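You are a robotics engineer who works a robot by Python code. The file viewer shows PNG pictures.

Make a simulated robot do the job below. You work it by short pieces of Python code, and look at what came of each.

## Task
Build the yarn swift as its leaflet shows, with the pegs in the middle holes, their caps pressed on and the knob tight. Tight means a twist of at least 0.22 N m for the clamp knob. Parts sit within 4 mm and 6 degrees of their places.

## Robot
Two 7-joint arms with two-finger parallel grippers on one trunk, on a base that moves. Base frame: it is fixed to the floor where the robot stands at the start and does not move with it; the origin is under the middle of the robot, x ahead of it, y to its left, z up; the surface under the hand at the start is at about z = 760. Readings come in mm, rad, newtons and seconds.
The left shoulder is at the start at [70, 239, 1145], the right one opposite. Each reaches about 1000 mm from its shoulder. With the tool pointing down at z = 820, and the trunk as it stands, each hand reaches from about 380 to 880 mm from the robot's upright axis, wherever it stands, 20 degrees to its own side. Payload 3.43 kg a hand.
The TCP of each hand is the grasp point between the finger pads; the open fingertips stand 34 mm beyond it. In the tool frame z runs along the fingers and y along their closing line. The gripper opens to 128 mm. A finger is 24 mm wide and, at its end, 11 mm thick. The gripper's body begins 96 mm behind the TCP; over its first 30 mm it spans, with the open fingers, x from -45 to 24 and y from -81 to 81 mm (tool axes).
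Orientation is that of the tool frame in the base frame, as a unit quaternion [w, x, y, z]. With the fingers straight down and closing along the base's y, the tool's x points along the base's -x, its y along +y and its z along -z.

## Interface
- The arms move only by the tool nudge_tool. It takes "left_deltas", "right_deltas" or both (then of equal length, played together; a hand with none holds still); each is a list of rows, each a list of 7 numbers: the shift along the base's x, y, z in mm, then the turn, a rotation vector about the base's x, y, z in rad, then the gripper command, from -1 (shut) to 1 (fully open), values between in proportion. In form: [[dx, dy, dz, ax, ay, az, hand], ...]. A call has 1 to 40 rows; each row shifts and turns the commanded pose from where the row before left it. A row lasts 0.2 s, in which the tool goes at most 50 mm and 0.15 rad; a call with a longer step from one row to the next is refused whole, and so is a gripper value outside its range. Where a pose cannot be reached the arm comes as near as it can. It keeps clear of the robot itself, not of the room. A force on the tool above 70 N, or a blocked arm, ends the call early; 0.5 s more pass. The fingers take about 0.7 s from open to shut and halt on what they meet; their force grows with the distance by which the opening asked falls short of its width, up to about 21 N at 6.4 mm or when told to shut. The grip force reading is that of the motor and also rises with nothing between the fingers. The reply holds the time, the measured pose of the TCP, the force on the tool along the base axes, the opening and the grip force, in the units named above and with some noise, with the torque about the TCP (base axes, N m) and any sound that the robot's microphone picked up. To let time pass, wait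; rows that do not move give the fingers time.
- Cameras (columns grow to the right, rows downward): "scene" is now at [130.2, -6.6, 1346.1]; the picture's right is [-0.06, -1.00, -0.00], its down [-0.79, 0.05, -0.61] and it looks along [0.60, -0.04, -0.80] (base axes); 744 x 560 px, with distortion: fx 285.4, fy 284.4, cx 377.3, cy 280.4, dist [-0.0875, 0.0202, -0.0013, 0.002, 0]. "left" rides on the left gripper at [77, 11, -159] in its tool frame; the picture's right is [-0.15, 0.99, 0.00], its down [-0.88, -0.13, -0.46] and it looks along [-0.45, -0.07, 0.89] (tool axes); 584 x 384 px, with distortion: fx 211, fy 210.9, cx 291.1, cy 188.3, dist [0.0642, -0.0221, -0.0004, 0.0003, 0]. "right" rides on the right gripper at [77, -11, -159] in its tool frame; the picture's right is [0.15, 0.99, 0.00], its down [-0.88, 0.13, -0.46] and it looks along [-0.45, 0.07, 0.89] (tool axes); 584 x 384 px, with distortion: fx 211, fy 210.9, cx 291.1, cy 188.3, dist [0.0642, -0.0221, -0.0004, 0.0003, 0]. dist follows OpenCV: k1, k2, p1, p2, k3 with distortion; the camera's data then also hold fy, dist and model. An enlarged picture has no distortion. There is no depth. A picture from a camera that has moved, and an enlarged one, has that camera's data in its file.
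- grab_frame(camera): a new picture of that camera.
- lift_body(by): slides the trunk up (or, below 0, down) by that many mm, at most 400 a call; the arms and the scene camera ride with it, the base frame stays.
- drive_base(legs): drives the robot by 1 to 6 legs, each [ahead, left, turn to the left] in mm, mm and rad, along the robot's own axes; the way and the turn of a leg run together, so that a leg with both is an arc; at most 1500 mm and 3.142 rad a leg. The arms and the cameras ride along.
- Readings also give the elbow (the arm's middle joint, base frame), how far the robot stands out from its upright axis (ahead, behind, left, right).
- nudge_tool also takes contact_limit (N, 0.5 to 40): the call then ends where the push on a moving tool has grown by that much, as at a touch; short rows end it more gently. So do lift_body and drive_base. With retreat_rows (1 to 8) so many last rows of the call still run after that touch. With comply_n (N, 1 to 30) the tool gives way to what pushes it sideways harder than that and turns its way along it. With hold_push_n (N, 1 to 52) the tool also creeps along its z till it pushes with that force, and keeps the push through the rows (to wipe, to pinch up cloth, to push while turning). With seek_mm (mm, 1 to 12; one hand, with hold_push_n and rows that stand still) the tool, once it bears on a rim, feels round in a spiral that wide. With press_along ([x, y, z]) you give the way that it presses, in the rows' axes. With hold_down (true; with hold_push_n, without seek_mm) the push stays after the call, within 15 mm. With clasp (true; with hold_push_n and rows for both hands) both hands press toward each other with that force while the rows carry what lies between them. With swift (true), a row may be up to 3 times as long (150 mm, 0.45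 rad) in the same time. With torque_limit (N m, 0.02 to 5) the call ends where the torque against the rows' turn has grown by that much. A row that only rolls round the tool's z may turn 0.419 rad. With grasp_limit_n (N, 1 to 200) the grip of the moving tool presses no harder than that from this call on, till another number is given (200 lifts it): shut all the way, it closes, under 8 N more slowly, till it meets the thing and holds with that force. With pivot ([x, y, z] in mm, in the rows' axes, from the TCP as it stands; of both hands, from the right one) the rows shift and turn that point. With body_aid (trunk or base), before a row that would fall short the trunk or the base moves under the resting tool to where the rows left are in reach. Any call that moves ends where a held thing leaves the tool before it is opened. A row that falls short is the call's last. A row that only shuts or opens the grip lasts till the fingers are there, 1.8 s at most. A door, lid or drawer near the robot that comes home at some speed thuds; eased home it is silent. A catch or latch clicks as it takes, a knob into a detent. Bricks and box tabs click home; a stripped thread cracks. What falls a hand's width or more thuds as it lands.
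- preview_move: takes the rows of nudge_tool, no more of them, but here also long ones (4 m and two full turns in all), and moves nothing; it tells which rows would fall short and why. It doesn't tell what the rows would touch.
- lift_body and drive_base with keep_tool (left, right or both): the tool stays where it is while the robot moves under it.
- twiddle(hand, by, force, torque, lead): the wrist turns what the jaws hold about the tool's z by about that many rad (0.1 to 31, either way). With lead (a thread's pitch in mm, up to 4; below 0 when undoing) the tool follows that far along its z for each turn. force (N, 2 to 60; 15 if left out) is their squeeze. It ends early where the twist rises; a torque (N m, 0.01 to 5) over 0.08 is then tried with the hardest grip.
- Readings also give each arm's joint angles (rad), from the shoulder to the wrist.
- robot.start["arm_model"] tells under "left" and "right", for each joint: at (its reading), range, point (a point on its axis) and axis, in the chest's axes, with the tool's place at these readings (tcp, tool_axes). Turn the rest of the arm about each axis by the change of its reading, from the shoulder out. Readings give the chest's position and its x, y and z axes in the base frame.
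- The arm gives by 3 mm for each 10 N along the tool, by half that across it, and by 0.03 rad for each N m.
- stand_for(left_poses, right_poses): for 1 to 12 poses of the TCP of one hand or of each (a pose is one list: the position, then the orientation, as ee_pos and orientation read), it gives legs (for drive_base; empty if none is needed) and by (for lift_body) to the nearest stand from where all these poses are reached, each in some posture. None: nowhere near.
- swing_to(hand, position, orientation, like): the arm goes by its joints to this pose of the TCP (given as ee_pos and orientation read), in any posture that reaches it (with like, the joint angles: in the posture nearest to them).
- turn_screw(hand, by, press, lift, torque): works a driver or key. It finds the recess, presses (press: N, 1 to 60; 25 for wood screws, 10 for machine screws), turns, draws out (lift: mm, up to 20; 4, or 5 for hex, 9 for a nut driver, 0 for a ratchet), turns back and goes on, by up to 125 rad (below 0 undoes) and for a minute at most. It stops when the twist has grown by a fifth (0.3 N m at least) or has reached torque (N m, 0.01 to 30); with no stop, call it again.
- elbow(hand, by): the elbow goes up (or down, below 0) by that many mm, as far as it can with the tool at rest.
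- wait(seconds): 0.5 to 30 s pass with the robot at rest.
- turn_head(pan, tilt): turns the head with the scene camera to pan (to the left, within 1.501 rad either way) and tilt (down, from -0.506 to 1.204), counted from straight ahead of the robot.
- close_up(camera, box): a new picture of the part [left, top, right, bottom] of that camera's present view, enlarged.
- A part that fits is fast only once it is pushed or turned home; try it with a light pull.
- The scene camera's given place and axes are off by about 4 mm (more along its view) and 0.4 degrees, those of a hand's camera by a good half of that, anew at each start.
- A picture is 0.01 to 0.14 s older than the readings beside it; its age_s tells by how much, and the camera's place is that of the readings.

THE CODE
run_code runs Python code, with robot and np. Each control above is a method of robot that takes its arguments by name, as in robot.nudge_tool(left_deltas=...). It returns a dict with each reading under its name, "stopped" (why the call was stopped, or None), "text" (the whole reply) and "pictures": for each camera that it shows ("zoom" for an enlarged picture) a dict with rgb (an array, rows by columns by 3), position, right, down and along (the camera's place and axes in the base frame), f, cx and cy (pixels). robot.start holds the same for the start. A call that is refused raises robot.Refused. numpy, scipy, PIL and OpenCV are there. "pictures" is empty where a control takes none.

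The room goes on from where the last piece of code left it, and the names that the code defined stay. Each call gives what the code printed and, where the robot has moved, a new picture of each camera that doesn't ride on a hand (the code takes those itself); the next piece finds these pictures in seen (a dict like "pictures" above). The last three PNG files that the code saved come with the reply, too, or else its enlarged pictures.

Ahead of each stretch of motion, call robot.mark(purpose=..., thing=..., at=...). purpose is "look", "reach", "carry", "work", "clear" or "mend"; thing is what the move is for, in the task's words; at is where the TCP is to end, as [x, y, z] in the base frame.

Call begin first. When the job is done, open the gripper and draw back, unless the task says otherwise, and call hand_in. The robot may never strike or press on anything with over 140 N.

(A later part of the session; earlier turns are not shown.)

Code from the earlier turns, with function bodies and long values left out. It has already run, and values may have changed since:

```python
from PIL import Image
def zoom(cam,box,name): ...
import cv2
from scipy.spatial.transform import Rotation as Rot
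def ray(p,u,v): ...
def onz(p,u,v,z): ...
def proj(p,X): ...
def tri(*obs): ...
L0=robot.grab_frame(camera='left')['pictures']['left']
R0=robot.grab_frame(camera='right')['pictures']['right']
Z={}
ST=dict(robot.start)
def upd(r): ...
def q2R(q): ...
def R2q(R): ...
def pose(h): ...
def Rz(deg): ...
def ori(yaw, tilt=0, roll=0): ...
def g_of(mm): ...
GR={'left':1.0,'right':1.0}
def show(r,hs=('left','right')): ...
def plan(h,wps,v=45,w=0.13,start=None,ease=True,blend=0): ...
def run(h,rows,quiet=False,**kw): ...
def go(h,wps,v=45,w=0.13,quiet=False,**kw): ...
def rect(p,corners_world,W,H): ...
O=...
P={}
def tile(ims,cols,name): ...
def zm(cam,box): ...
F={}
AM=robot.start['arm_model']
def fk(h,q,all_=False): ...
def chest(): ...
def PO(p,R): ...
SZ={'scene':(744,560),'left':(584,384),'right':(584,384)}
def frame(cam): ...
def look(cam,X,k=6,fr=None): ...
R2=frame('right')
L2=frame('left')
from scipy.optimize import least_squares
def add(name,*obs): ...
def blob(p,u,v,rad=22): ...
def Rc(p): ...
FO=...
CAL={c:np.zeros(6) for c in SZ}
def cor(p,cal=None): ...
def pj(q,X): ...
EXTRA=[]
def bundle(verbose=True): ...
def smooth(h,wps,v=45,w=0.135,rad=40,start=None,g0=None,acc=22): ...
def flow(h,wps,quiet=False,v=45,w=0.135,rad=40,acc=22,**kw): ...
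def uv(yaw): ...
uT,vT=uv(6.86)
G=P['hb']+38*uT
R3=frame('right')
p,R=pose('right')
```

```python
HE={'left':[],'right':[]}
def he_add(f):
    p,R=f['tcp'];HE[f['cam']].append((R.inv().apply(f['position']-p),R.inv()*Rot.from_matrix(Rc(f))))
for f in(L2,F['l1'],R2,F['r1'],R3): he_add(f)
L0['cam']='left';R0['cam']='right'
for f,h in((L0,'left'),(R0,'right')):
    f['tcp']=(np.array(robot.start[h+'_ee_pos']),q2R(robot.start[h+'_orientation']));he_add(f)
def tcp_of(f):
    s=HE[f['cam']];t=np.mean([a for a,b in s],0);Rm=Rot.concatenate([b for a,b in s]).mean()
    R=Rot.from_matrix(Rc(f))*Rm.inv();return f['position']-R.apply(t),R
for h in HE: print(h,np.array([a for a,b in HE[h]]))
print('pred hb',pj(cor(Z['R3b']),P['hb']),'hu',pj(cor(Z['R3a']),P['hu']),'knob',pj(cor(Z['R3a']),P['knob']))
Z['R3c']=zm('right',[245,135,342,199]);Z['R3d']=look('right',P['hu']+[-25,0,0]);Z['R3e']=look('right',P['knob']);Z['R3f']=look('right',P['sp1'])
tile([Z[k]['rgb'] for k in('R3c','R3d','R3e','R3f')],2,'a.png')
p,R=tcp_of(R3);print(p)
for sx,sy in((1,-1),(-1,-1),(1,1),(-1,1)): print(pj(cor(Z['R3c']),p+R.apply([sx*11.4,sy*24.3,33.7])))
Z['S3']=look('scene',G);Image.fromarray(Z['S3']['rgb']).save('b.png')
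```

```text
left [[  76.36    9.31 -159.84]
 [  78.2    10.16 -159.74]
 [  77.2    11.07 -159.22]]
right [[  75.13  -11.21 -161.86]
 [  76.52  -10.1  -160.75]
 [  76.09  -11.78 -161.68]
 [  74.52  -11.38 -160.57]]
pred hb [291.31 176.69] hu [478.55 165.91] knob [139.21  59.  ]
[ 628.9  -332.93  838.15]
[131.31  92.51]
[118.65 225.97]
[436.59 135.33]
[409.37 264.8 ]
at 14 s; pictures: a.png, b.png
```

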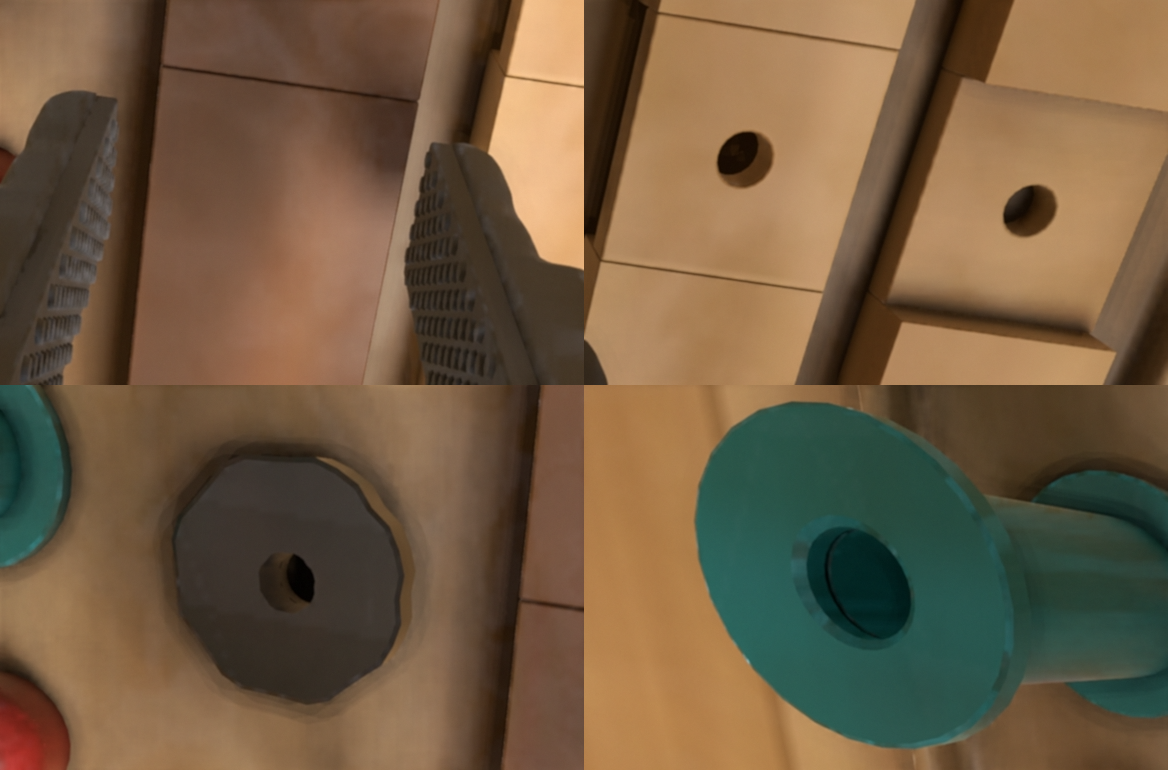

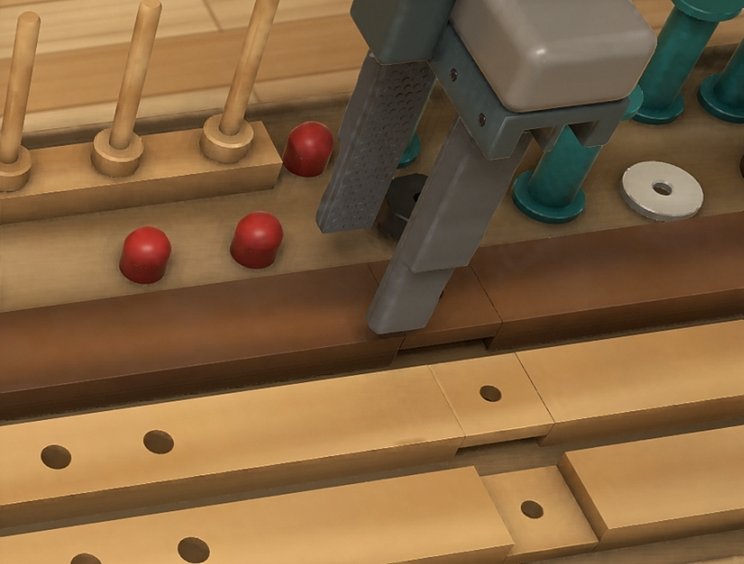

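```python
add('hb',('R3b',290.5,582.5-385));add('hu',('R3d',745-584,159.5),('S3',490.5,393.5));add('hl',('R3d',1030-584,210.5),('S3',532,509.5));add('knob',('R3e',287,582-385));add('sp1',('R3f',852-584,582-385))
add('u_L1',('S3',158.5,442));add('u_L2',('S3',56,457));add('l_L1',('S3',193.5,550))
FO=[(a,u,v,sx,sy*64) for a,u,v,sx,sy in FO]
F['r3']=Z['R3c'];FO+=[('r3',117,98,1,-24.3),('r3',431,143,1,24.3),('r3',405,272,-1,24.3)]
def vkey(p): return (p['cam'],)+tuple(np.round(p['position'],0))
VOFF={}
def bundle(verbose=True,sv=0.3,sr=0.5):
    names=[k for k in O if len(O[k])>=2]
    pics=sorted({o[0] for k in names for o in O[k]});views=sorted({vkey(Z[a]) for a in pics});vi={a:views.index(vkey(Z[a])) for a in pics}
    nv=len(views);n0=19+6*nv
    x0=np.r_[CAL['scene'],CAL['left'],CAL['right'],11.3,np.zeros(6*nv),np.concatenate([tri(*[(cor(Z[a]),u,v) for a,u,v in O[k]])[0] for k in names])]
    FT={a:tcp_of(F[a]) for a,*_ in FO}
    def res(x):
        cal={'scene':x[:6],'left':x[6:12],'right':x[12:18]};hw=x[18];V=x[19:n0].reshape(-1,6);X=dict(zip(names,x[n0:].reshape(-1,3)))
        C={a:cor(Z[a],{Z[a]['cam']:cal[Z[a]['cam']]+V[vi[a]]}) for a in pics}
        r=[(pj(C[a],X[k])-(u,v)) for k in names for a,u,v in O[k]]
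        CF={a:cor(F[a],cal) for a in FT}
        for a,u,v,sx,y in FO:
            p,R=FT[a];r.append((pj(CF[a],p+R.apply([sx*hw,y,33.7]))-(u,v))/3)
        r.append(x[:6]/[3,3,5,5,5,5]);r.append(x[6:12]/[2,2,3,3,3,3]);r.append(x[12:18]/[2,2,3,3,3,3]);r.append((V/[sv,sv,sv,sr,sr,sr]).ravel())
        for f in EXTRA: r.append(np.atleast_1d(f(X)))
        return np.concatenate(r)
    s=least_squares(res,x0,loss='soft_l1',f_scale=1.0,max_nfev=40)
    x=s.x;CAL['scene'],CAL['left'],CAL['right']=x[:6].copy(),x[6:12].copy(),x[12:18].copy();V=x[19:n0].reshape(-1,6)
    sd=np.sqrt(np.diag(np.linalg.inv(s.jac.T@s.jac)))
    print('cost',s.cost,'cal',CAL,'hw',x[18]);print('sd',sd[:18])
    for k,vv in zip(views,V): print([k[0]]+[int(c) for c in k[1:]],vv);VOFF[k]=vv
    for i,k in enumerate(names):
        P[k]=x[n0+3*i:n0+3+3*i].copy()
        if verbose is True or (verbose and k in verbose): print(k,P[k],sd[n0+3*i:n0+3+3*i],[round(float(np.linalg.norm(pj(cor(Z[a],{Z[a]['cam']:CAL[Z[a]['cam']]+V[vi[a]]}),P[k])-(u,v))),1) for a,u,v in O[k]])
    print('finger res',[np.round(pj(cor(F[a]),FT[a][0]+FT[a][1].apply([sx*x[18],y,33.7]))-(u,v),1).tolist() for a,u,v,sx,y in FO])
O['b_c2']=[o for o in O['b_c2'] if o[0]!='L0c']
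KEY=['bolt_top','hb','hu','hl','knob','sp1','u_L3','u_R3','f_n2','w1']
bundle(KEY);bundle(KEY,1.0,1.5)
```

```text
cost 56.54251421709955 cal {'scene': array([ 0.07, -0.15,  5.44, -1.98,  0.62,  5.41]), 'left': array([-0.03, -1.89,  2.28,  0.33, -2.14, -2.15]), 'right': array([ 2.31,  0.54,  2.77,  0.68, -3.95,  1.64])} hw 11.437282909684688
sd [0.95 1.21 0.77 1.88 1.44 0.96 0.39 0.47 0.7  1.8  1.2  1.03 0.39 0.37 0.65 1.43 1.32 0.9 ]
['left', 167, 571, 1277] [ 0.04  0.04  0.03 -0.06  0.1   0.07]
['left', 361, 533, 1210] [-0.11 -0.06 -0.16 -0.05 -0.38 -0.3 ]
['left', 566, 6, 1183] [-0.04 -0.27  0.04  0.26  0.09  0.11]
['right', 324, -349, 1229] [ 0.38  0.05  0.07 -0.03  0.39  0.42]
['right', 450, -262, 1229] [-0.16  0.12  0.01 -0.06 -0.72 -0.17]
['right', 648, -407, 999] [-0.04 -0.22 -0.14  0.13  0.05 -0.11]
['scene', 115, 44, 1344] [-0.03 -0.21  0.01  0.39 -0.09 -0.01]
['scene', 130, -7, 1346] [ 0.03  0.03 -0.1  -0.2   0.03  0.02]
['scene', 144, -41, 1345] [ 0.01  0.09  0.09 -0.06  0.09  0.05]
['scene', 145, -41, 1345] [-0.01  0.04  0.01 -0.08 -0.04 -0.01]
bolt_top [427.7  192.01 851.61] [0.41 0.45 0.67] [0.7, 1.1, 1.0, 1.2, 0.7, 1.0, 0.3]
hb [ 630.91 -367.74  784.73] [0.37 0.4  0.76] [0.3, 0.3, 0.2, 0.9, 0.2, 0.0, 0.5, 0.0, 0.2]
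hu [ 574.82 -377.57  780.83] [0.36 0.4  0.73] [0.2, 0.1, 0.1, 0.6, 0.2, 0.1, 0.3, 0.1, 0.2]
hl [ 519.78 -381.21  771.75] [0.37 0.4  0.72] [0.1, 0.2, 0.1, 0.9, 0.6, 0.2, 0.2, 0.6, 0.2]
u_L3 [ 546.27 -139.67  780.6 ] [0.47 0.42 0.86] [0.4, 0.2, 1.2, 0.1, 0.3]
w1 [ 661.95 -156.82  766.89] [0.56 0.44 0.96] [0.4, 0.4, 0.2, 1.6, 0.1, 0.2]
knob [ 690.79 -380.8   782.6 ] [0.42 0.43 0.86] [0.8, 0.9, 0.3, 0.6]
sp1 [ 748.28 -384.07  831.45] [0.53 0.45 0.79] [0.4, 0.7, 0.6, 0.2]
u_R3 [ 603.53 -615.64  780.58] [1.06 1.52 1.7 ] [0.1, 0.2, 0.2]
f_n2 [445.87 217.89 780.42] [0.47 0.48 0.77] [0.3, 0.6, 1.1, 0.1, 0.5, 1.0]
finger res [[2.2, 0.8], [0.8, -0.3], [-0.4, 1.7], [-0.3, 1.1], [0.9, 0.4], [0.3, 0.9], [0.7, -0.6], [-0.6, 0.9], [5.6, 1.0], [-2.9, -1.3], [-3.9, -0.9]]
cost 48.77177498518253 cal {'scene': array([ 0.34, -0.47,  5.21, -1.97, -0.21,  6.05]), 'left': array([-0.16, -2.06,  2.43, -1.01, -1.28, -1.88]), 'right': array([ 1.92,  0.45,  3.1 ,  0.39, -2.41,  2.  ])} hw 11.42333061709542
sd [1.32 1.46 1.24 2.28 2.01 1.69 0.46 0.54 0.73 2.29 1.69 1.51 0.52 0.47 0.71 2.04 2.05 1.56]
['left', 167, 571, 1277] [-0.04  0.27 -0.21 -0.18 -0.27  0.67]
['left', 361, 533, 1210] [-0.14 -0.55 -0.32 -0.32 -0.7  -1.01]
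['left', 566, 6, 1183] [-0.29 -0.64  0.08  0.47  0.42 -0.36]
['right', 324, -349, 1229] [0.52 0.05 0.28 0.11 0.19 1.48]
['right', 450, -262, 1229] [-0.12  0.38 -0.29 -0.1  -1.43 -0.05]
['right', 648, -407, 999] [-0.45 -0.52 -0.07  0.19  0.14 -0.51]
['scene', 115, 44, 1344] [ 0.05 -0.39 -0.04  0.65 -0.12 -0.01]
['scene', 130, -7, 1346] [ 0.07 -0.14 -0.12 -0.62 -0.03  0.2 ]
['scene', 144, -41, 1345] [-0.08  0.3   0.24  0.03  0.21  0.25]
['scene', 145, -41, 1345] [ 0.    0.16  0.06 -0.22 -0.07 -0.09]
bolt_top [427.97 192.4  851.93] [0.7  0.81 0.98] [0.7, 0.4, 0.2, 1.2, 0.9, 0.9, 0.2]
hb [ 631.37 -367.72  784.1 ] [0.84 0.8  1.19] [0.2, 0.3, 0.1, 0.5, 0.2, 0.0, 0.4, 0.1, 0.2]
hu [ 575.22 -377.57  780.17] [0.81 0.79 1.16] [0.1, 0.1, 0.0, 0.1, 0.3, 0.1, 0.2, 0.0, 0.1]
hl [ 520.12 -381.22  771.09] [0.79 0.8  1.16] [0.0, 0.2, 0.1, 0.3, 0.5, 0.1, 0.1, 0.3, 0.1]
u_L3 [ 546.48 -139.41  780.57] [0.76 0.74 1.12] [0.3, 0.1, 0.8, 0.1, 0.3]
w1 [ 662.09 -156.54  766.93] [0.88 0.78 1.23] [0.3, 0.3, 0.2, 1.1, 0.1, 0.1]
knob [ 691.26 -380.77  782.04] [0.92 0.84 1.29] [0.8, 0.6, 0.3, 0.5]
sp1 [ 748.67 -384.01  831.02] [1.06 0.87 1.23] [0.3, 1.0, 0.7, 0.2]
u_R3 [ 603.97 -615.93  779.61] [1.38 1.82 2.02] [0.1, 0.2, 0.3]
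f_n2 [446.11 218.31 780.79] [0.81 0.83 1.11] [0.3, 0.5, 1.3, 0.3, 0.6, 1.2]
finger res [[1.4, 0.2], [0.2, -0.9], [-0.4, 0.9], [-0.4, 0.3], [0.5, 0.3], [-0.2, 0.9], [1.6, -0.6], [0.1, 0.8], [5.8, 0.9], [-2.3, -1.3], [-3.3, -0.9]]
at 14 s; pictures: none, as the robot has not moved
```

```python
bundle([],0.4,0.7)
def now(h='right'):
    f=frame(h);he_add(f);return f,*tcp_of(f)
def step(h,target,R=None,g=None,n=None,v=20,start=None):
    if start is None: f,p0,R0=now(h)
    else: p0,R0=start
    d=np.array(target,float)-p0;rv=np.zeros(3) if R is None else (R*R0.inv()).as_rotvec()
    n=n or int(max(1,np.ceil(np.linalg.norm(d)/v),np.ceil(np.linalg.norm(rv)/0.12)))
    return [[*map(float,d/n),*map(float,rv/n),GR[h] if g is None else g] for i in range(n)]
G=P['hb']+38*uT;G[2]=799.5
f,p0,R0_=now();print(G,p0)
a=np.array([G[0],G[1],824]);rows=step('right',a,ori(96.86),n=2,start=(p0,R0_))+step('right',G,n=4,start=(a,R0_))
r=run('right',rows,contact_limit=8)
f,p,R=now();print(p)
Image.fromarray(zm('right',[190,90,390,221.5])['rgb']).save('a.png')
```

```text
cost 54.053948087487825 cal {'scene': array([ 0.1 , -0.25,  5.39, -2.02,  0.49,  5.69]), 'left': array([-0.05, -1.93,  2.34, -0.01, -2.02, -2.06]), 'right': array([ 2.22,  0.55,  2.86,  0.75, -3.62,  1.93])} hw 11.433655014591482
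sd [1.02 1.25 0.85 1.96 1.57 1.1  0.41 0.48 0.7  1.92 1.29 1.11 0.42 0.4  0.66 1.58 1.51 1.05]
['left', 167, 571, 1277] [ 0.02  0.07  0.   -0.11  0.04  0.13]
['left', 361, 533, 1210] [-0.11 -0.13 -0.17 -0.07 -0.46 -0.45]
['left', 566, 6, 1183] [-0.1  -0.34  0.05  0.39  0.13  0.1 ]
['right', 324, -349, 1229] [ 0.43  0.05  0.13 -0.01  0.41  0.7 ]
['right', 450, -262, 1229] [-0.15  0.18 -0.06 -0.1  -0.87 -0.21]
['right', 648, -407, 999] [-0.09 -0.28 -0.15  0.18  0.06 -0.19]
['scene', 115, 44, 1344] [-0.02 -0.24  0.01  0.52 -0.08 -0.02]
['scene', 130, -7, 1346] [ 0.04  0.01 -0.12 -0.27  0.02  0.04]
['scene', 144, -41, 1345] [-0.01  0.13  0.12 -0.07  0.12  0.08]
['scene', 145, -41, 1345] [-0.01  0.06  0.02 -0.13 -0.04 -0.03]
finger res [[2.0, 0.6], [0.6, -0.5], [-0.4, 1.4], [-0.3, 0.9], [0.8, 0.5], [0.2, 0.9], [0.9, -0.7], [-0.4, 0.8], [5.6, 1.0], [-2.8, -1.4], [-3.7, -0.9]]
[ 626.43 -330.03  799.5 ] [ 628.72 -332.88  838.04]
t 15.5 stopped: None
right [ 625.2 -328.4  799. ] ypr [96.73  0.08  0.09] F [-0.3, -0.2, 0.5] T [0.05, -0.02, -0.01] gap 48.6 gf 0.0
   q [-0.873, 2.046, 0.284, 2.018, 1.592, -0.869, -0.606] elb [475.0, -543.3, 1253.3]
  * right joints allow a turn about the tool's z of : [4.014, -2.269]
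[ 627.09 -327.91  798.49]
at 16 s; pictures: scene, a.png
```

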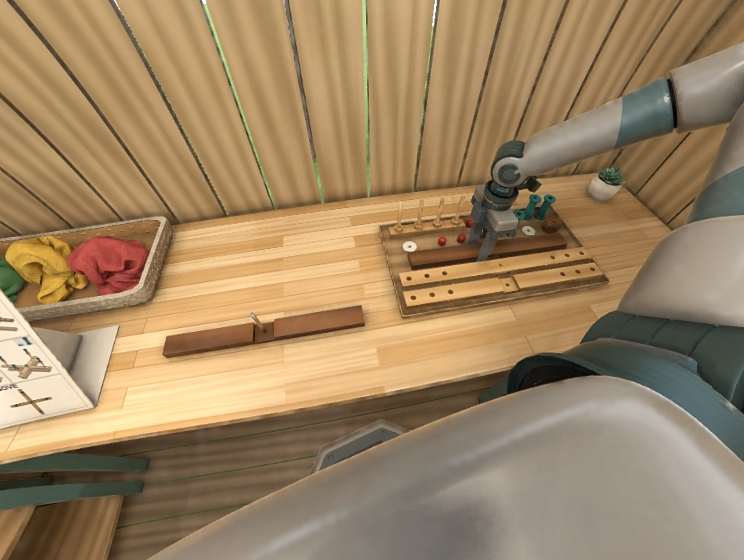

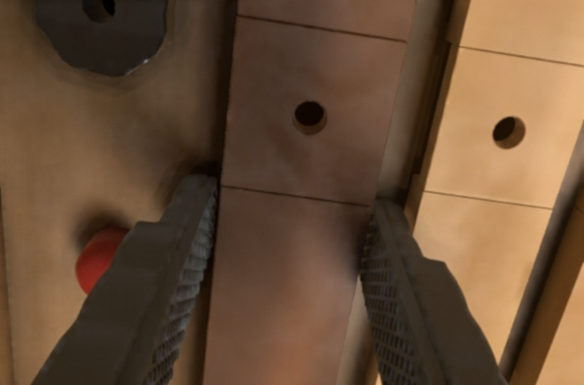

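```python
r=run('right',[[0,0,0,0,0,0,-1]])
f,p,R=now();Z['R4a']=look('right',P['hb']);Z['R4w']=zm('right',[190,40,390,171.5])
print(p, pj(cor(Z['R4a']),P['hb']))
robot.mark(purpose='carry',thing='cross foot',at=[466,197,930])
r=flow('right',[(p+[0,0,45],None,-1),(p+[-25,20,130],None,-1)],v=35,acc=14)
f5,p5,R5=now();Z['R5a']=zm('right',[249,100,346,164]);Z['R5w']=zm('right',[190,40,390,171.5])
tile([Z['R4a']['rgb'],Z['R5a']['rgb'],Z['R4w']['rgb'],Z['R5w']['rgb']],2,'a.png')
```

```text
t 16.4 stopped: None
right [ 625.1 -330.4  798.5] ypr [96.89  0.09 -0.08] F [0.6, 0.6, 0.0] T [-0.02, -0.04, -0.04] gap 44.7 gf 20.9
   q [-0.871, 2.044, 0.283, 2.021, 1.587, -0.869, -0.604] elb [474.5, -543.2, 1250.4]
  * left_mean force : [-0.2, 0.19, 0.05]
  * right_mean force : [-0.4, 0.36, 0.86]
  * right joints allow a turn about the tool's z of : [4.014, -2.269]
[ 625.31 -329.87  798.54] [279.93 182.07]
t 18.1 stopped: None
right [ 600.8 -307.8  930.7] ypr [96.89 -0.17  0.15] F [-0.2, 0.1, -2.1] T [0.1, 0.02, 0.03] gap 44.7 gf 20.6
   q [-0.508, 2.019, 0.284, 2.152, 1.773, -1.143, -0.607] elb [425.4, -566.8, 1301.2]
  * right joints allow a turn about the tool's z of : [4.014, -2.443]
at 18 s; pictures: scene, a.png
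```

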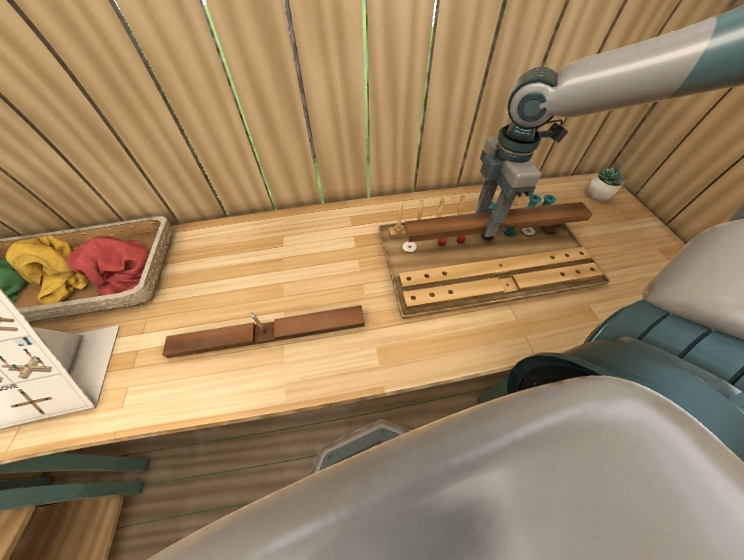

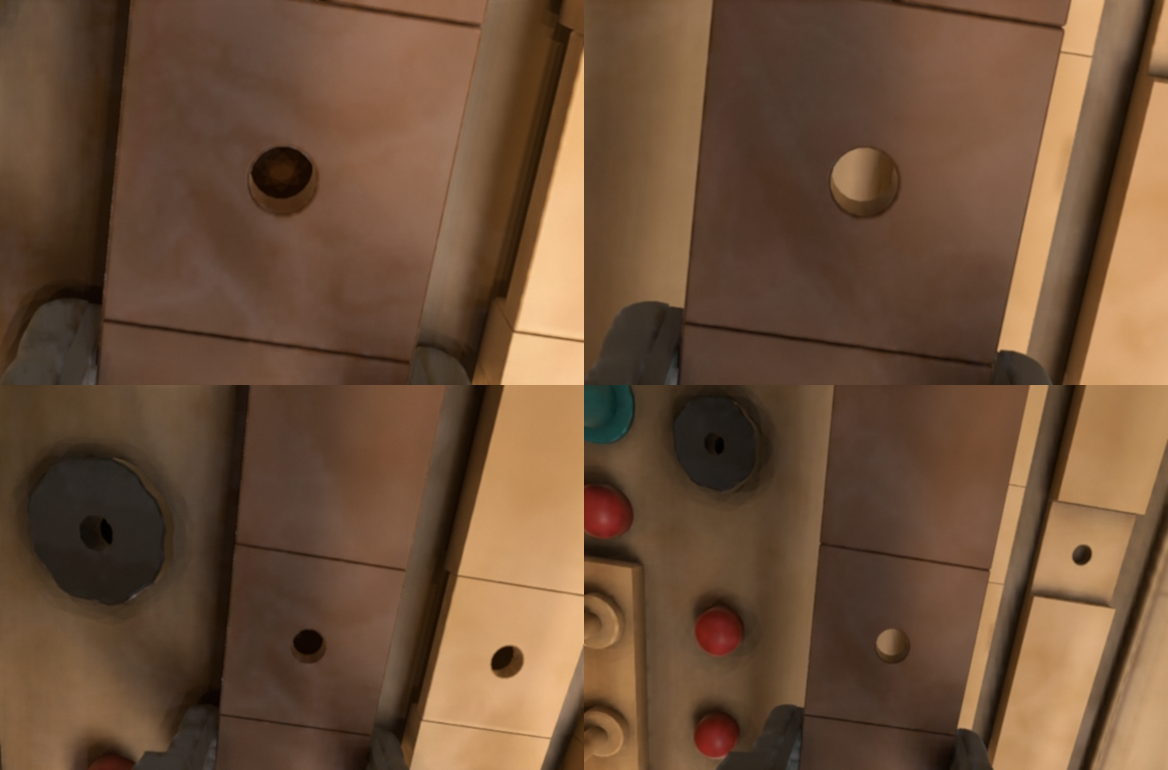

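```python
def in_tool(pic,u,v,ztool):
    o,d=ray(cor(pic),u,v);p,R=tcp_of(pic);o=R.inv().apply(o-p);d=R.inv().apply(d);return o+d*(ztool-o[2])/d[2]
Hh=in_tool(Z['R5a'],865-584,182,14.2);print(Hh,in_tool(Z['R4a'],283,181,14.2))
for uv_ in((686-584,324),(994-584,363),(1064-584,28)): print(in_tool(Z['R5a'],*uv_,14.2))
B=P['bolt_top'].copy();print(B)
Rt=ori(7.73);T=B-Rt.apply([Hh[0],Hh[1],0]);T[2]=898;print(T)
robot.mark(purpose='carry',thing='cross foot',at=[T[0],T[1],794])
r=flow('right',[([T[0]+5,T[1]-25,915],Rt,-1),(T,Rt,-1)],rad=30,acc=15)
f,p,R=now();print(p)
Z['R6a']=zm('right',[249,100,346,164]);Z['R6w']=zm('right',[150,30,440,220]);Z['L6']=look('left',B);Z['S6']=look('scene',B)
tile([Z['R6a']['rgb'],Z['R6w']['rgb'],Z['L6']['rgb'],Z['S6']['rgb']],2,'a.png')
```

```text
[38.55 -0.68 14.2 ] [38.43 -0.67 14.2 ]
[ 15.46 -22.58  14.2 ]
[16.04 21.43 14.2 ]
[61.19 21.32 14.2 ]
[427.8  192.12 851.7 ]
[465.9  197.98 898.  ]
PREVIEW: right hand would fall short: row 9, 10, 11, 12, 13, 14, 15 (row 9: joint 1, 2 at its end (1 is at the shoulder); short by 23.0 mm and 0.07 rad; another posture of the arm reaches the last pose; with body_aid the robot looks for a place from which the rows are in reach)
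Traceback (most recent call last):
  File "code23", line 8, in <module>
    r=flow('right',[([T[0]+5,T[1]-25,915],Rt,-1),(T,Rt,-1)],rad=30,acc=15)
  File "code18", line 27, in flow
    if 'every row is in reach' not in pv: print('PREVIEW:',pv);raise RuntimeError('out of reach')
                                                               ^^^^^^^^^^^^^^^^^^^^^^^^^^^^^^^^^^
RuntimeError: out of reach
at 18 s; pictures: scene
```

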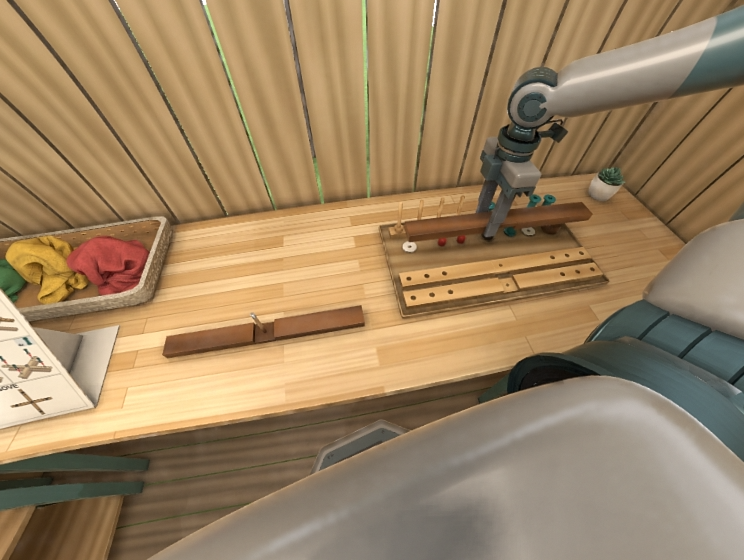

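```python
def wfk(h,q,all_=False,ch=None):
    c,C=ch or chest();o=fk(h,q,True)
    if all_: return C@o[0]+c,C@o[1],o[2]@C.T+c,o[3]@C.T
    return C@o[0]+c,C@o[1]
LIM=np.array(AM['right']['range'])
def ik(h,p,R,q0,fix=None,it=60,ch=None):
    q=np.array(q0,float);Rm=R.as_matrix()
    for i in range(it):
        T,RT,pts,ax=wfk(h,q,True,ch)
        e=np.r_[(p-T)/300,Rot.from_matrix(Rm@RT.T).as_rotvec()]
        if np.linalg.norm(e)<1e-4: return q,True
        J=np.r_[np.cross(ax,T-pts).T/300,ax.T]
        if fix is not None: J[:,fix]=0
        dq=J.T@np.linalg.solve(J@J.T+1e-4*np.eye(6),e);dq*=min(1,0.4/np.abs(dq).max())
        q=np.clip(q+dq,LIM[:,0],LIM[:,1])
    return q,False
q0=np.array(ST['right_joint angles']);print(q0,wfk('right',q0)[0],pose('right')[0])
def bar_pts(T,RT): return np.array([T+RT@np.array([x,0,36]) for x in(258,-182)])
def sim(qa,qb,n=21,pr=False):
    tl=[];zz=[];ps=[]
    for s in np.linspace(0,1,n):
        Tp,RT=wfk('right',qa+(qb-qa)*s);tl.append(np.degrees(np.arccos(np.clip(-RT[2,2],-1,1))));zz.append(bar_pts(Tp,RT)[:,2].min());ps.append(Tp)
        if pr: print(round(s,2),Tp,round(tl[-1],1),bar_pts(Tp,RT).round(0).tolist())
    return max(tl),min(zz),np.array(ps)
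rng=np.random.default_rng(0)
for tgt,yaw in(([466,198,930],7.7),([470,120,950],20),([530,-50,950],50),([600,-308,931],96.9)):
    print('target',tgt,yaw);seen_=[]
    for q3 in(1.0,1.4,1.8,2.2,2.5):
        for w in([-1.5,-1.5,0],[1.5,1.5,0],[1.5,-1.5,0],[-1.5,1.5,0]):
            for q7 in(-2,0,2):
                q,ok=ik('right',np.array(tgt,float),ori(yaw),[1.8,0.6,q3,1.6,w[0],w[1],q7],fix=2)
                if ok and not any(np.abs(q-s).max()<0.05 for s in seen_):
                    seen_.append(q);a,b,ps=sim(q0,q);print(q,'elb',wfk('right',q,True)[2][3].round(0),'tilt %.0f minz %.0f'%(a,b))
```

```text
[-0.51  2.02  0.28  2.15  1.77 -1.14 -0.61] [ 596.76 -307.58  932.24] [ 600.8 -307.8  930.7]
target [466, 198, 930] 7.7
target [470, 120, 950] 20
target [530, -50, 950] 50
[-1.03  2.49  1.    2.2   1.8  -1.16  0.87] elb [ 553. -362. 1315.] tilt 4 minz 896
target [600, -308, 931] 96.9
[-1.02  1.79  1.    2.14  1.65 -1.48 -0.56] elb [ 426. -597. 1195.] tilt 1 minz 888
[-1.02  1.79  1.    2.14 -1.49  1.48  2.58] elb [ 426. -597. 1195.] tilt 76 minz 791
[ 1.47 -0.38  1.4   2.14  1.57  1.73  0.06] elb [ 507.   13. 1112.] tilt 173 minz 821
[ 1.82 -0.37  1.8   2.14  1.44  1.33  0.09] elb [ 500.    6. 1243.] tilt 177 minz 798
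[ 2.17 -0.21  2.2   2.14 -1.9  -0.9  -2.94] elb [ 486.  -62. 1369.] tilt 133 minz 805
[ 2.17 -0.21  2.2   2.14  1.24  0.9   0.2 ] elb [ 486.  -62. 1369.] tilt 171 minz 763
[ 2.4   0.02  2.5   2.14 -2.27 -0.54 -2.64] elb [ 469. -169. 1446.] tilt 146 minz 734
[2.4  0.02 2.5  2.14 0.88 0.54 0.5 ] elb [ 469. -169. 1446.] tilt 169 minz 723
at 18 s; pictures: none, as the robot has not moved
```

```python
for tgt,yaw in(([466,198,930],7.7),([530,-50,950],50),([600,-308,931],96.9),([630,-450,950],96.9)):
    print('target',tgt,yaw);seen_=[]
    for q3 in(-1.2,-1.6,-2.0,-2.3,-2.55):
        for w in([1.5,-1.5,0],):
            for q7 in(-2,0,2):
                q,ok=ik('right',np.array(tgt,float),ori(yaw),[2.0,0.6,q3,1.8,w[0],w[1],q7],fix=2)
                if ok and not any(np.abs(q-s).max()<0.05 for s in seen_):
                    seen_.append(q);a,b,ps=sim(q0,q);print(q,'elb',wfk('right',q,True)[2][3].round(0),'tilt %.0f minz %.0f'%(a,b),'xmin',ps[:,0].min().round(),'ymin',ps[:,1].min().round())
```

```text
target [466, 198, 930] 7.7
[ 1.3   0.07 -1.2   1.77  1.36 -1.96  1.85] elb [ 562. -103. 1045.] tilt 30 minz 720 xmin 466.0 ymin -365.0
[ 1.64  0.13 -1.6   1.77  1.63 -1.54  1.88] elb [ 580. -120. 1176.] tilt 38 minz 763 xmin 466.0 ymin -353.0
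[ 1.97  0.05 -2.    1.77  1.92 -1.12  1.79] elb [ 542. -102. 1303.] tilt 49 minz 752 xmin 446.0 ymin -340.0
[ 2.21 -0.11 -2.3   1.77  2.27 -0.81  1.57] elb [ 476.  -62. 1383.] tilt 61 minz 743 xmin 396.0 ymin -332.0
[ 2.39 -0.31 -2.55  1.77  2.8  -0.62  1.15] elb [ 394.  -10. 1423.] tilt 74 minz 736 xmin 324.0 ymin -323.0
target [530, -50, 950] 50
[ 1.37  0.71 -1.2   2.2   1.59 -1.85  0.96] elb [ 582. -371. 1092.] tilt 20 minz 806 xmin 530.0 ymin -356.0
[ 1.69  0.75 -1.6   2.2   1.67 -1.56  0.94] elb [ 580. -385. 1186.] tilt 25 minz 789 xmin 526.0 ymin -352.0
[ 2.    0.7  -2.    2.2   1.76 -1.27  0.9 ] elb [ 563. -373. 1280.] tilt 32 minz 764 xmin 512.0 ymin -347.0
[ 2.22  0.58 -2.3   2.2   1.86 -1.02  0.83] elb [ 537. -343. 1355.] tilt 39 minz 742 xmin 489.0 ymin -340.0
[ 2.38  0.42 -2.55  2.2   2.02 -0.77  0.71] elb [ 503. -294. 1418.] tilt 47 minz 723 xmin 452.0 ymin -335.0
target [600, -308, 931] 96.9
[ 1.3   1.37 -1.2   2.14  1.58 -1.69 -0.56] elb [ 430. -597. 1127.] tilt 5 minz 854 xmin 572.0 ymin -396.0
[ 1.65  1.38 -1.6   2.14  1.61 -1.6  -0.56] elb [ 428. -599. 1155.] tilt 7 minz 835 xmin 567.0 ymin -401.0
[ 2.    1.36 -2.    2.14  1.64 -1.51 -0.56] elb [ 427. -598. 1184.] tilt 11 minz 811 xmin 563.0 ymin -403.0
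[ 2.25  1.32 -2.3   2.14  1.67 -1.43 -0.57] elb [ 426. -595. 1211.] tilt 14 minz 788 xmin 559.0 ymin -400.0
[ 2.44  1.26 -2.55  2.14  1.7  -1.33 -0.58] elb [ 425. -588. 1242.] tilt 17 minz 764 xmin 557.0 ymin -394.0
target [630, -450, 950] 96.9
[ 1.3   1.58 -1.2   1.91  1.61 -1.67 -0.98] elb [ 354. -643. 1152.] tilt 4 minz 896 xmin 597.0 ymin -465.0
[ 1.71  1.58 -1.6   1.91  1.61 -1.67 -0.98] elb [ 355. -643. 1150.] tilt 4 minz 890 xmin 594.0 ymin -471.0
[ 2.11  1.58 -2.    1.91  1.61 -1.68 -0.98] elb [ 355. -643. 1149.] tilt 4 minz 872 xmin 586.0 ymin -477.0
[ 2.41  1.58 -2.3   1.91  1.6  -1.68 -0.98] elb [ 355. -643. 1148.] tilt 5 minz 858 xmin 580.0 ymin -481.0
[ 2.67  1.58 -2.55  1.91  1.6  -1.69 -0.98] elb [ 355. -643. 1146.] tilt 7 minz 846 xmin 575.0 ymin -483.0
at 18 s; pictures: none, as the robot has not moved
```

```python
tgt=np.array([575,-235,975.]);qb,ok=ik('right',tgt,ori(88),[1.3,1.2,-1.2,2.1,1.6,-1.7,-0.3],fix=2);print(qb,ok)
a,b,ps=sim(q0,qb,11,True)
# the rest of the job in that posture: wrist pitch with a low and a high elbow
for n,p_,yaw in(('bolt',[466,198,898],7.7),('near',[234,166,1020],60),('left',[400,386,1020],60),('far',[620,220,1020],45),('right',[454,0,1020],45),('sp4',[772,-574,850],0),('sp4up',[772,-574,950],0),('w2',[707,-510,797],0),('low',[520,-381,799],97),('w1',[662,-157,797],0)):
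    out=[]
    for q3 in(-1.3,-1.7,-2.1):
        q,ok=ik('right',np.array(p_,float),ori(yaw),[1.8,0.6,q3,1.8,1.6,-1.5,0.5],fix=2);out.append((np.round(q,2).tolist(),ok))
    print(n,out)
```

```text
[ 1.43  1.2  -1.2   2.22  1.68 -1.79 -0.15] True
0.0 [ 596.76 -307.58  932.24] 0.0 [[628.0, -564.0, 896.0], [575.0, -127.0, 896.0]]
0.1 [ 589.66 -342.73  941.62] 0.6 [[589.0, -600.0, 903.0], [590.0, -160.0, 907.0]]
0.2 [ 579.29 -364.52  942.65] 1.9 [[553.0, -620.0, 898.0], [598.0, -182.0, 913.0]]
0.3 [ 569.11 -372.71  937.94] 4.0 [[524.0, -624.0, 885.0], [601.0, -191.0, 914.0]]
0.4 [ 561.4  -368.39  930.88] 6.3 [[504.0, -615.0, 870.0], [600.0, -188.0, 913.0]]
0.5 [ 557.13 -353.78  924.87] 8.5 [[495.0, -598.0, 857.0], [598.0, -173.0, 912.0]]
0.6 [ 556.29 -331.86  922.64] 9.8 [[496.0, -575.0, 852.0], [595.0, -151.0, 912.0]]
0.7 [ 558.31 -305.99  925.96] 9.9 [[506.0, -551.0, 855.0], [591.0, -124.0, 915.0]]
0.8 [ 562.46 -279.43  935.7 ] 8.5 [[523.0, -528.0, 871.0], [586.0, -96.0, 921.0]]
0.9 [ 568.16 -255.03  952.06] 5.2 [[544.0, -509.0, 898.0], [582.0, -71.0, 929.0]]
1.0 [ 575. -235.  975.] 0.0 [[566.0, -493.0, 939.0], [581.0, -53.0, 939.0]]
bolt [([1.31, 0.1, -1.3, 1.77, 1.36, -1.85, 1.84], True), ([1.65, 0.12, -1.7, 1.77, 1.63, -1.44, 1.88], True), ([1.98, 0.01, -2.1, 1.77, 1.93, -1.01, 1.78], True)]
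near [([1.66, -0.18, -1.3, 2.12, 1.78, -1.74, 1.65], True), ([2.24, -0.14, -1.7, 2.12, 2.08, -1.07, 1.4], True), ([2.85, -0.35, -2.1, 2.12, 2.86, -0.59, 0.51], False)]
left [([1.63, -0.39, -1.3, 1.1, 1.5, -1.82, 0.81], True), ([1.9, -0.37, -1.7, 1.1, 1.96, -1.49, 0.76], True), ([2.17, -0.4, -2.1, 1.1, 2.47, -1.23, 0.56], False)]
far [([1.6, 0.09, -1.3, 1.25, 1.51, -1.84, 0.74], True), ([1.83, 0.1, -1.7, 1.25, 1.85, -1.56, 0.71], True), ([2.05, 0.03, -2.1, 1.25, 2.21, -1.3, 0.58], True)]
right [([1.64, 0.54, -1.3, 2.26, 1.82, -1.77, 1.33], True), ([1.98, 0.56, -1.7, 2.26, 1.9, -1.43, 1.23], True), ([2.31, 0.46, -2.1, 2.26, 2.03, -1.08, 1.08], True)]
sp4 [([1.24, 1.34, -1.3, 1.13, 1.53, -1.49, 0.15], True), ([1.53, 1.35, -1.7, 1.13, 1.64, -1.41, 0.15], True), ([1.81, 1.33, -2.1, 1.13, 1.76, -1.33, 0.14], True)]
sp4up [([1.46, 1.35, -1.3, 1.14, 1.48, -1.71, 0.15], True), ([1.75, 1.35, -1.7, 1.14, 1.59, -1.63, 0.15], True), ([2.03, 1.33, -2.1, 1.14, 1.7, -1.55, 0.15], True)]
w2 [([1.06, 1.45, -1.3, 1.52, 1.52, -1.33, 0.44], True), ([1.41, 1.45, -1.7, 1.52, 1.57, -1.28, 0.44], True), ([1.75, 1.43, -2.1, 1.52, 1.62, -1.22, 0.44], True)]
low [([0.91, 1.61, -1.3, 2.28, 1.33, -1.26, -0.61], True), ([1.32, 1.61, -1.7, 2.28, 1.32, -1.28, -0.61], True), ([1.73, 1.61, -2.1, 2.28, 1.32, -1.3, -0.62], True)]
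w1 [([1.15, 0.95, -1.3, 1.87, 1.32, -1.57, 1.26], True), ([1.44, 0.96, -1.7, 1.87, 1.42, -1.37, 1.3], True), ([1.71, 0.9, -2.1, 1.87, 1.54, -1.15, 1.32], True)]
at 18 s; pictures: none, as the robot has not moved
```

```python
r=upd(robot.swing_to(hand='right',position=tgt.tolist(),orientation=[float(x) for x in R2q(ori(88))],like=[float(x) for x in qb]));show(r,('right',))
Z['R6a']=zm('right',[249,100,346,164]);Z['R6a']['tcp']=pose('right')
print(in_tool(Z['R6a'],281,182,14.2))
Image.fromarray(Z['R6a']['rgb']).save('a.png')
rows=smooth('right',[([T[0]+5,T[1]-25,915],Rt,-1),(T,Rt,-1)],rad=30,acc=15)
print(robot.preview_move(right_deltas=rows)['text'])
```

```text
Traceback (most recent call last):
  File "code27", line 1, in <module>
    r=upd(robot.swing_to(hand='right',position=tgt.tolist(),orientation=[float(x) for x in R2q(ori(88))],like=[float(x) for x in qb]));show(r,('right',))
          ~~~~~~~~~~~~~~^^^^^^^^^^^^^^^^^^^^^^^^^^^^^^^^^^^^^^^^^^^^^^^^^^^^^^^^^^^^^^^^^^^^^^^^^^^^^^^^^^^^^^^^^^^^^^^^^^^^^^^^^^^^^
Refused: it found no way there; nothing moved
at 18 s; pictures: scene
```

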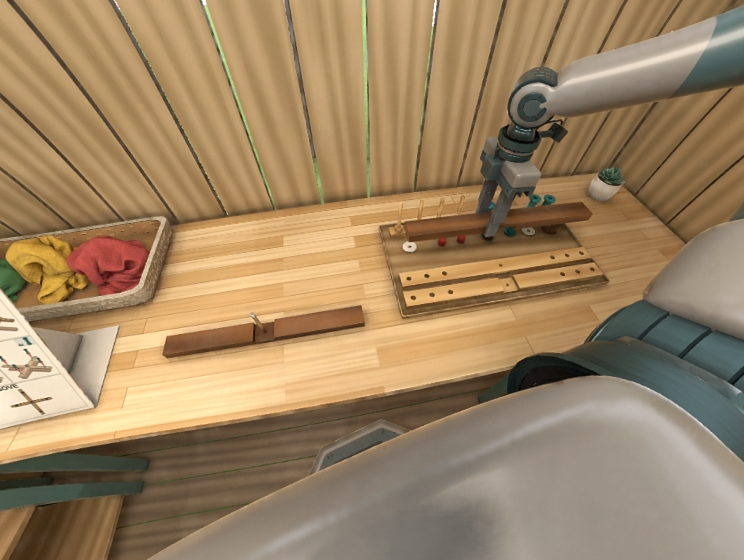

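```python
done=False
for tgt,yaw,q3 in(([580,-240,1000],90,-1.5),([600,-308,990],96.9,-1.4),([610,-360,985],96.9,-1.3),([625,-430,975],96.9,-1.3)):
    tgt=np.array(tgt,float);qb,ok=ik('right',tgt,ori(yaw),[1.5,1.3,q3,2.1,1.6,-1.7,-0.4],fix=2);a,b,ps=sim(q0,qb)
    print(tgt,qb,ok,'tilt %.0f minz %.0f'%(a,b))
    if not ok or b<835: continue
    try:
        r=upd(robot.swing_to(hand='right',position=tgt.tolist(),orientation=[float(x) for x in R2q(ori(yaw))],like=[float(x) for x in qb]));show(r,('right',));done=True;break
    except robot.Refused as e: print('refused',e)
if done:
    Z['R6a']=zm('right',[249,100,346,164]);Image.fromarray(Z['R6a']['rgb']).save('a.png')
    rows=smooth('right',[([T[0]+5,T[1]-25,915],Rt,-1),(T,Rt,-1)],rad=30,acc=15)
    print(robot.preview_move(right_deltas=rows)['text'])
```

```text
[ 580. -240. 1000.] [ 1.74  1.22 -1.5   2.19  1.75 -1.72 -0.22] True tilt 13 minz 846
t 25.2 stopped: None
right [ 581.6 -240.2  999.1] ypr [89.76 -0.16  0.16] F [0.2, 0.0, -2.3] T [0.11, -0.03, -0.02] gap 44.7 gf 20.8
   q [1.785, 1.229, -1.543, 2.194, 1.768, -1.71, -0.213] elb [474.1, -557.7, 1183.8]
every row is in reach
at 25 s; pictures: scene, a.png
```

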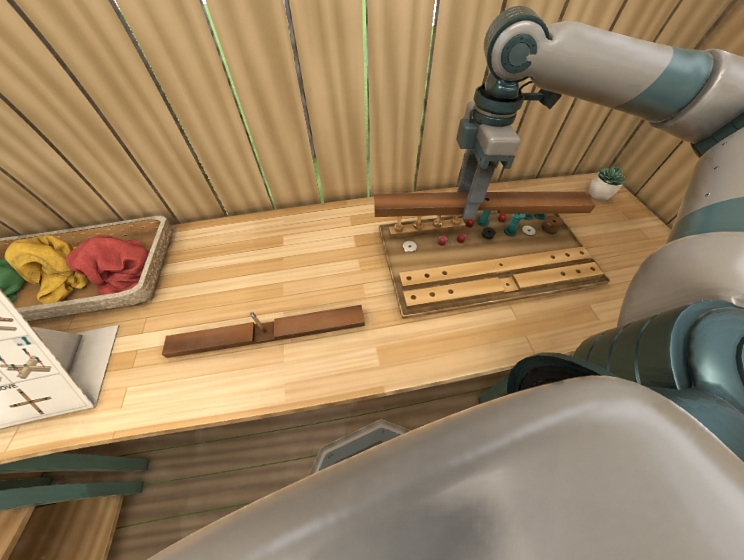

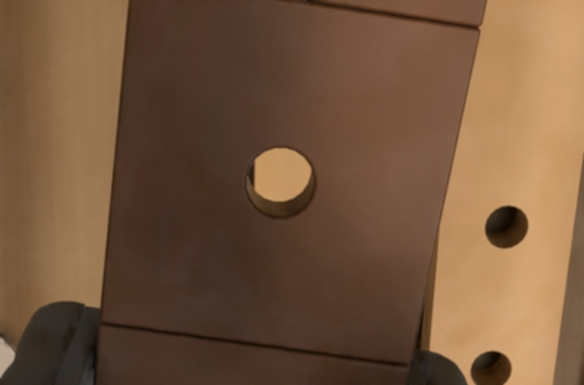

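```python
r=flow('right',[([T[0]+5,T[1]-25,915],Rt,-1),(T,Rt,-1)],rad=30,acc=15)
f,p,R=now();print(p,T)
Z['R6a']=zm('right',[249,100,346,164]);Z['R6w']=zm('right',[150,30,440,220]);Z['L6']=look('left',B);Z['S6']=look('scene',B)
tile([Z['R6a']['rgb'],Z['R6w']['rgb'],Z['L6']['rgb'],Z['S6']['rgb']],2,'a.png')
print(pj(cor(Z['R6a']),B))
```

```text
t 29.1 stopped: None
right [465.7 199.6 899.1] ypr [ 8.26  0.02 -0.23] F [-0.2, -0.4, -2.2] T [0.02, -0.08, 0.0] gap 44.7 gf 21.2
   q [1.655, 0.122, -1.688, 1.785, 1.627, -1.45, 1.883] elb [579.8, -122.3, 1176.8]
  * right joints allow a turn about the tool's z of : [1.047, -4.887]
[466.17 199.65 898.68] [465.9  197.98 898.  ]
[270.82 132.96]
at 29 s; pictures: scene, a.png
```

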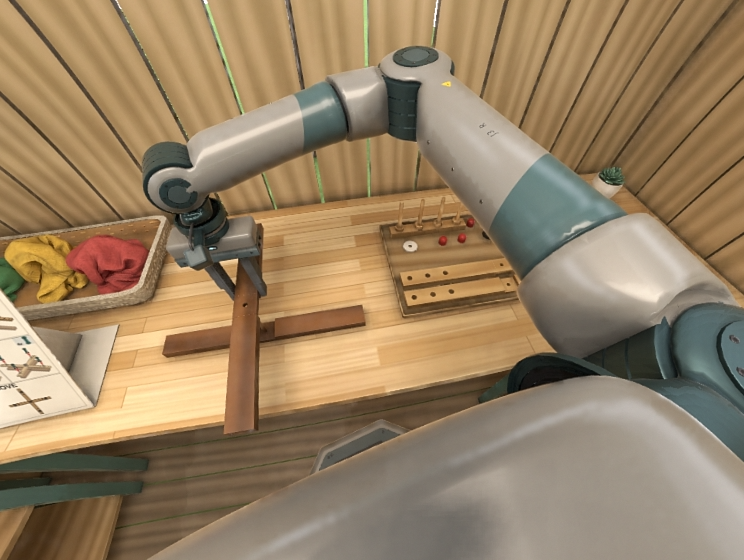

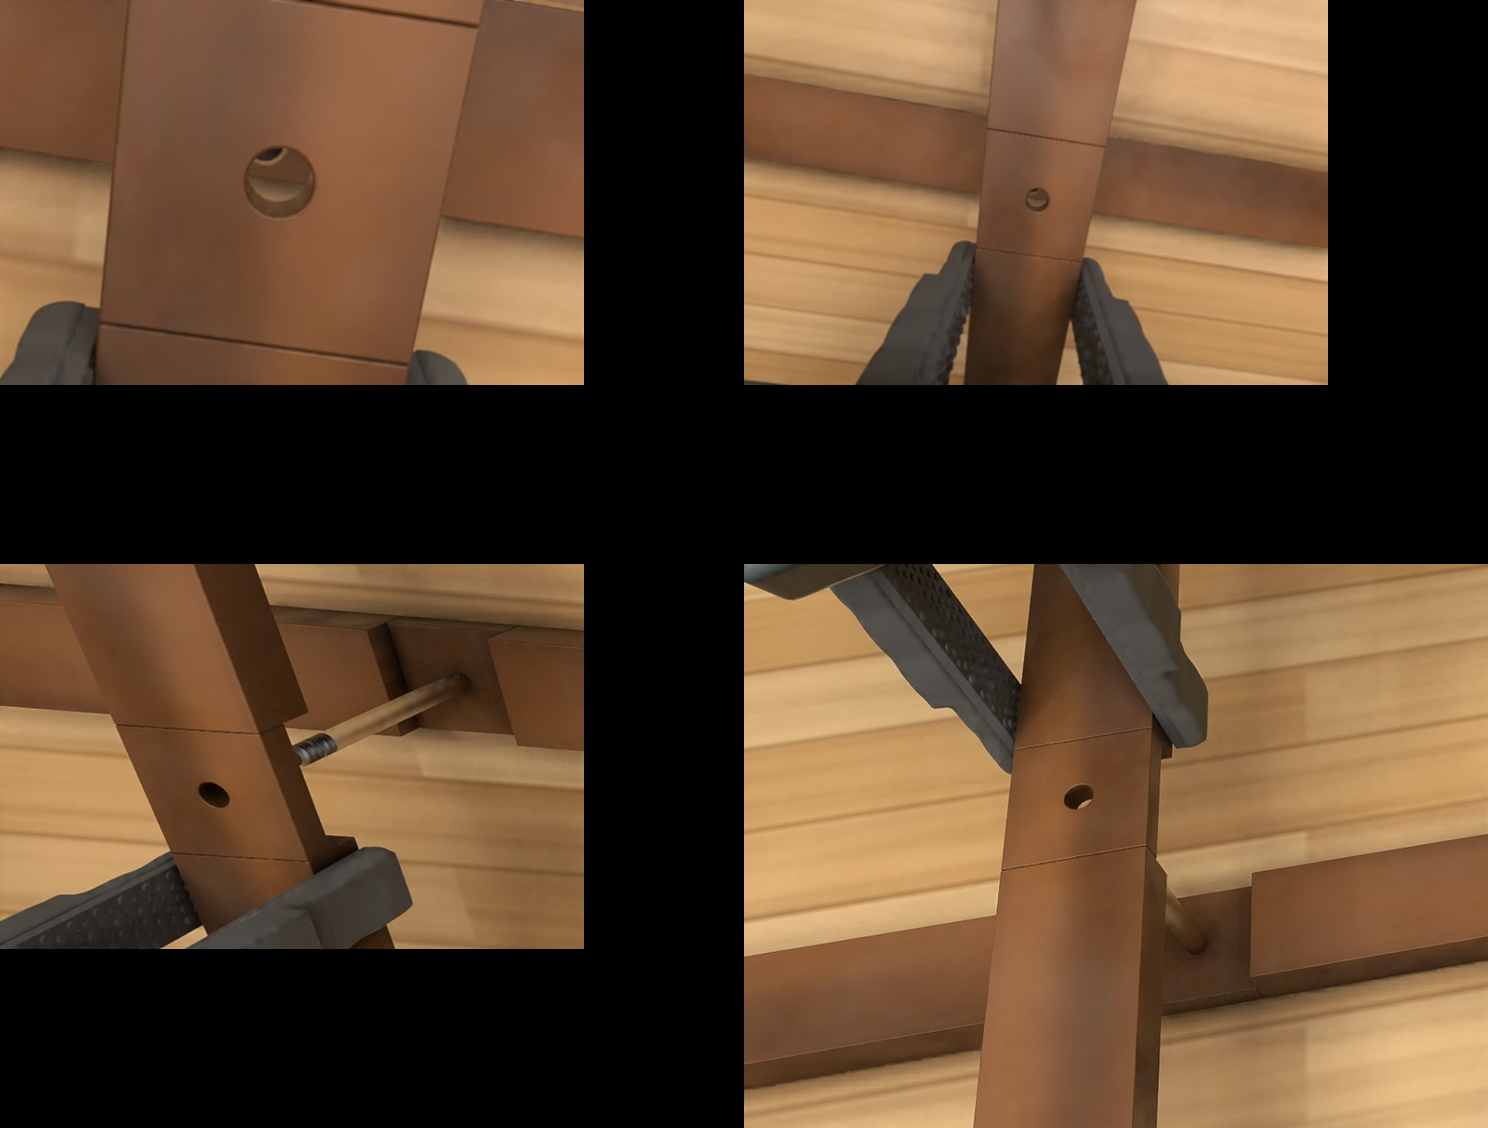

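```python
def circ(pic,X,r,R=None,n=60):
    a=np.linspace(0,2*np.pi,n);pts=np.c_[r*np.cos(a),r*np.sin(a),0*a]
    if R is not None: pts=R.apply(pts)
    q=cor(pic);return np.array([pj(q,X+p) for p in pts])
def crop(pic,c,half=60,k=5,curves=(),gain=1.0):
    u,v=int(c[0]),int(c[1]);im=np.pad(pic['rgb'],((half,half),(half,half),(0,0)))[v:v+2*half,u:u+2*half]
    im=np.clip(cv2.resize(im,None,fx=k,fy=k,interpolation=cv2.INTER_CUBIC).astype(float)*gain,0,255).astype(np.uint8)
    for cv_,col in curves:
        pts=(np.asarray(cv_)-(u-half,v-half)+0.5)*k-0.5
        for p_ in pts: cv2.circle(im,(int(round(p_[0])),int(round(p_[1]))),1,col,-1)
    return im
pic=Z['R6a'];p,R=tcp_of(pic);Hw=p+R.apply(in_tool(pic,280,182.5,14.2));Bo=onz(cor(pic),267,142,B[2]);print(Hw,Bo,B)
tile([crop(pic,(280,170),gain=1.4),crop(pic,(280,170),curves=[(circ(pic,Hw,5),(0,255,0)),(circ(pic,Bo,4),(255,0,0)),(circ(pic,Bo,3.1),(0,0,255))],gain=1.4)],2,'a.png')
print(tri((cor(Z['L6']),214,795-564),(cor(Z['S6']),1078.5-744,797-564),(cor(pic),280,182.5)))
print('L6 bolt pred',pj(cor(Z['L6']),B),pj(cor(Z['L6']),[B[0],B[1],769]))
print(onz(cor(Z['R6w']),983-744,114,780.4),onz(cor(Z['R6w']),976-744,193,780.4),onz(cor(Z['R6w']),0,75,780.4),onz(cor(Z['R6w']),0,162,780.4),onz(cor(Z['R6w']),583,174,780.4),onz(cor(Z['R6w']),583,247,780.4))
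```

```text
[428.26 193.33 884.51] [429.28 191.94 851.7 ] [427.8  192.12 851.7 ]
(array([427.54, 193.8 , 883.82]), [0.96, 0.64, 0.94])
L6 bolt pred [290.34 196.26] [460.26 118.64]
[410.78 156.54 780.4 ] [455.34 162.93 780.4 ] [429.36  24.04 780.4 ] [477.36  23.93 780.4 ] [383.66 365.14 780.4 ] [423.7  391.79 780.4 ]
at 29 s; pictures: a.png
```

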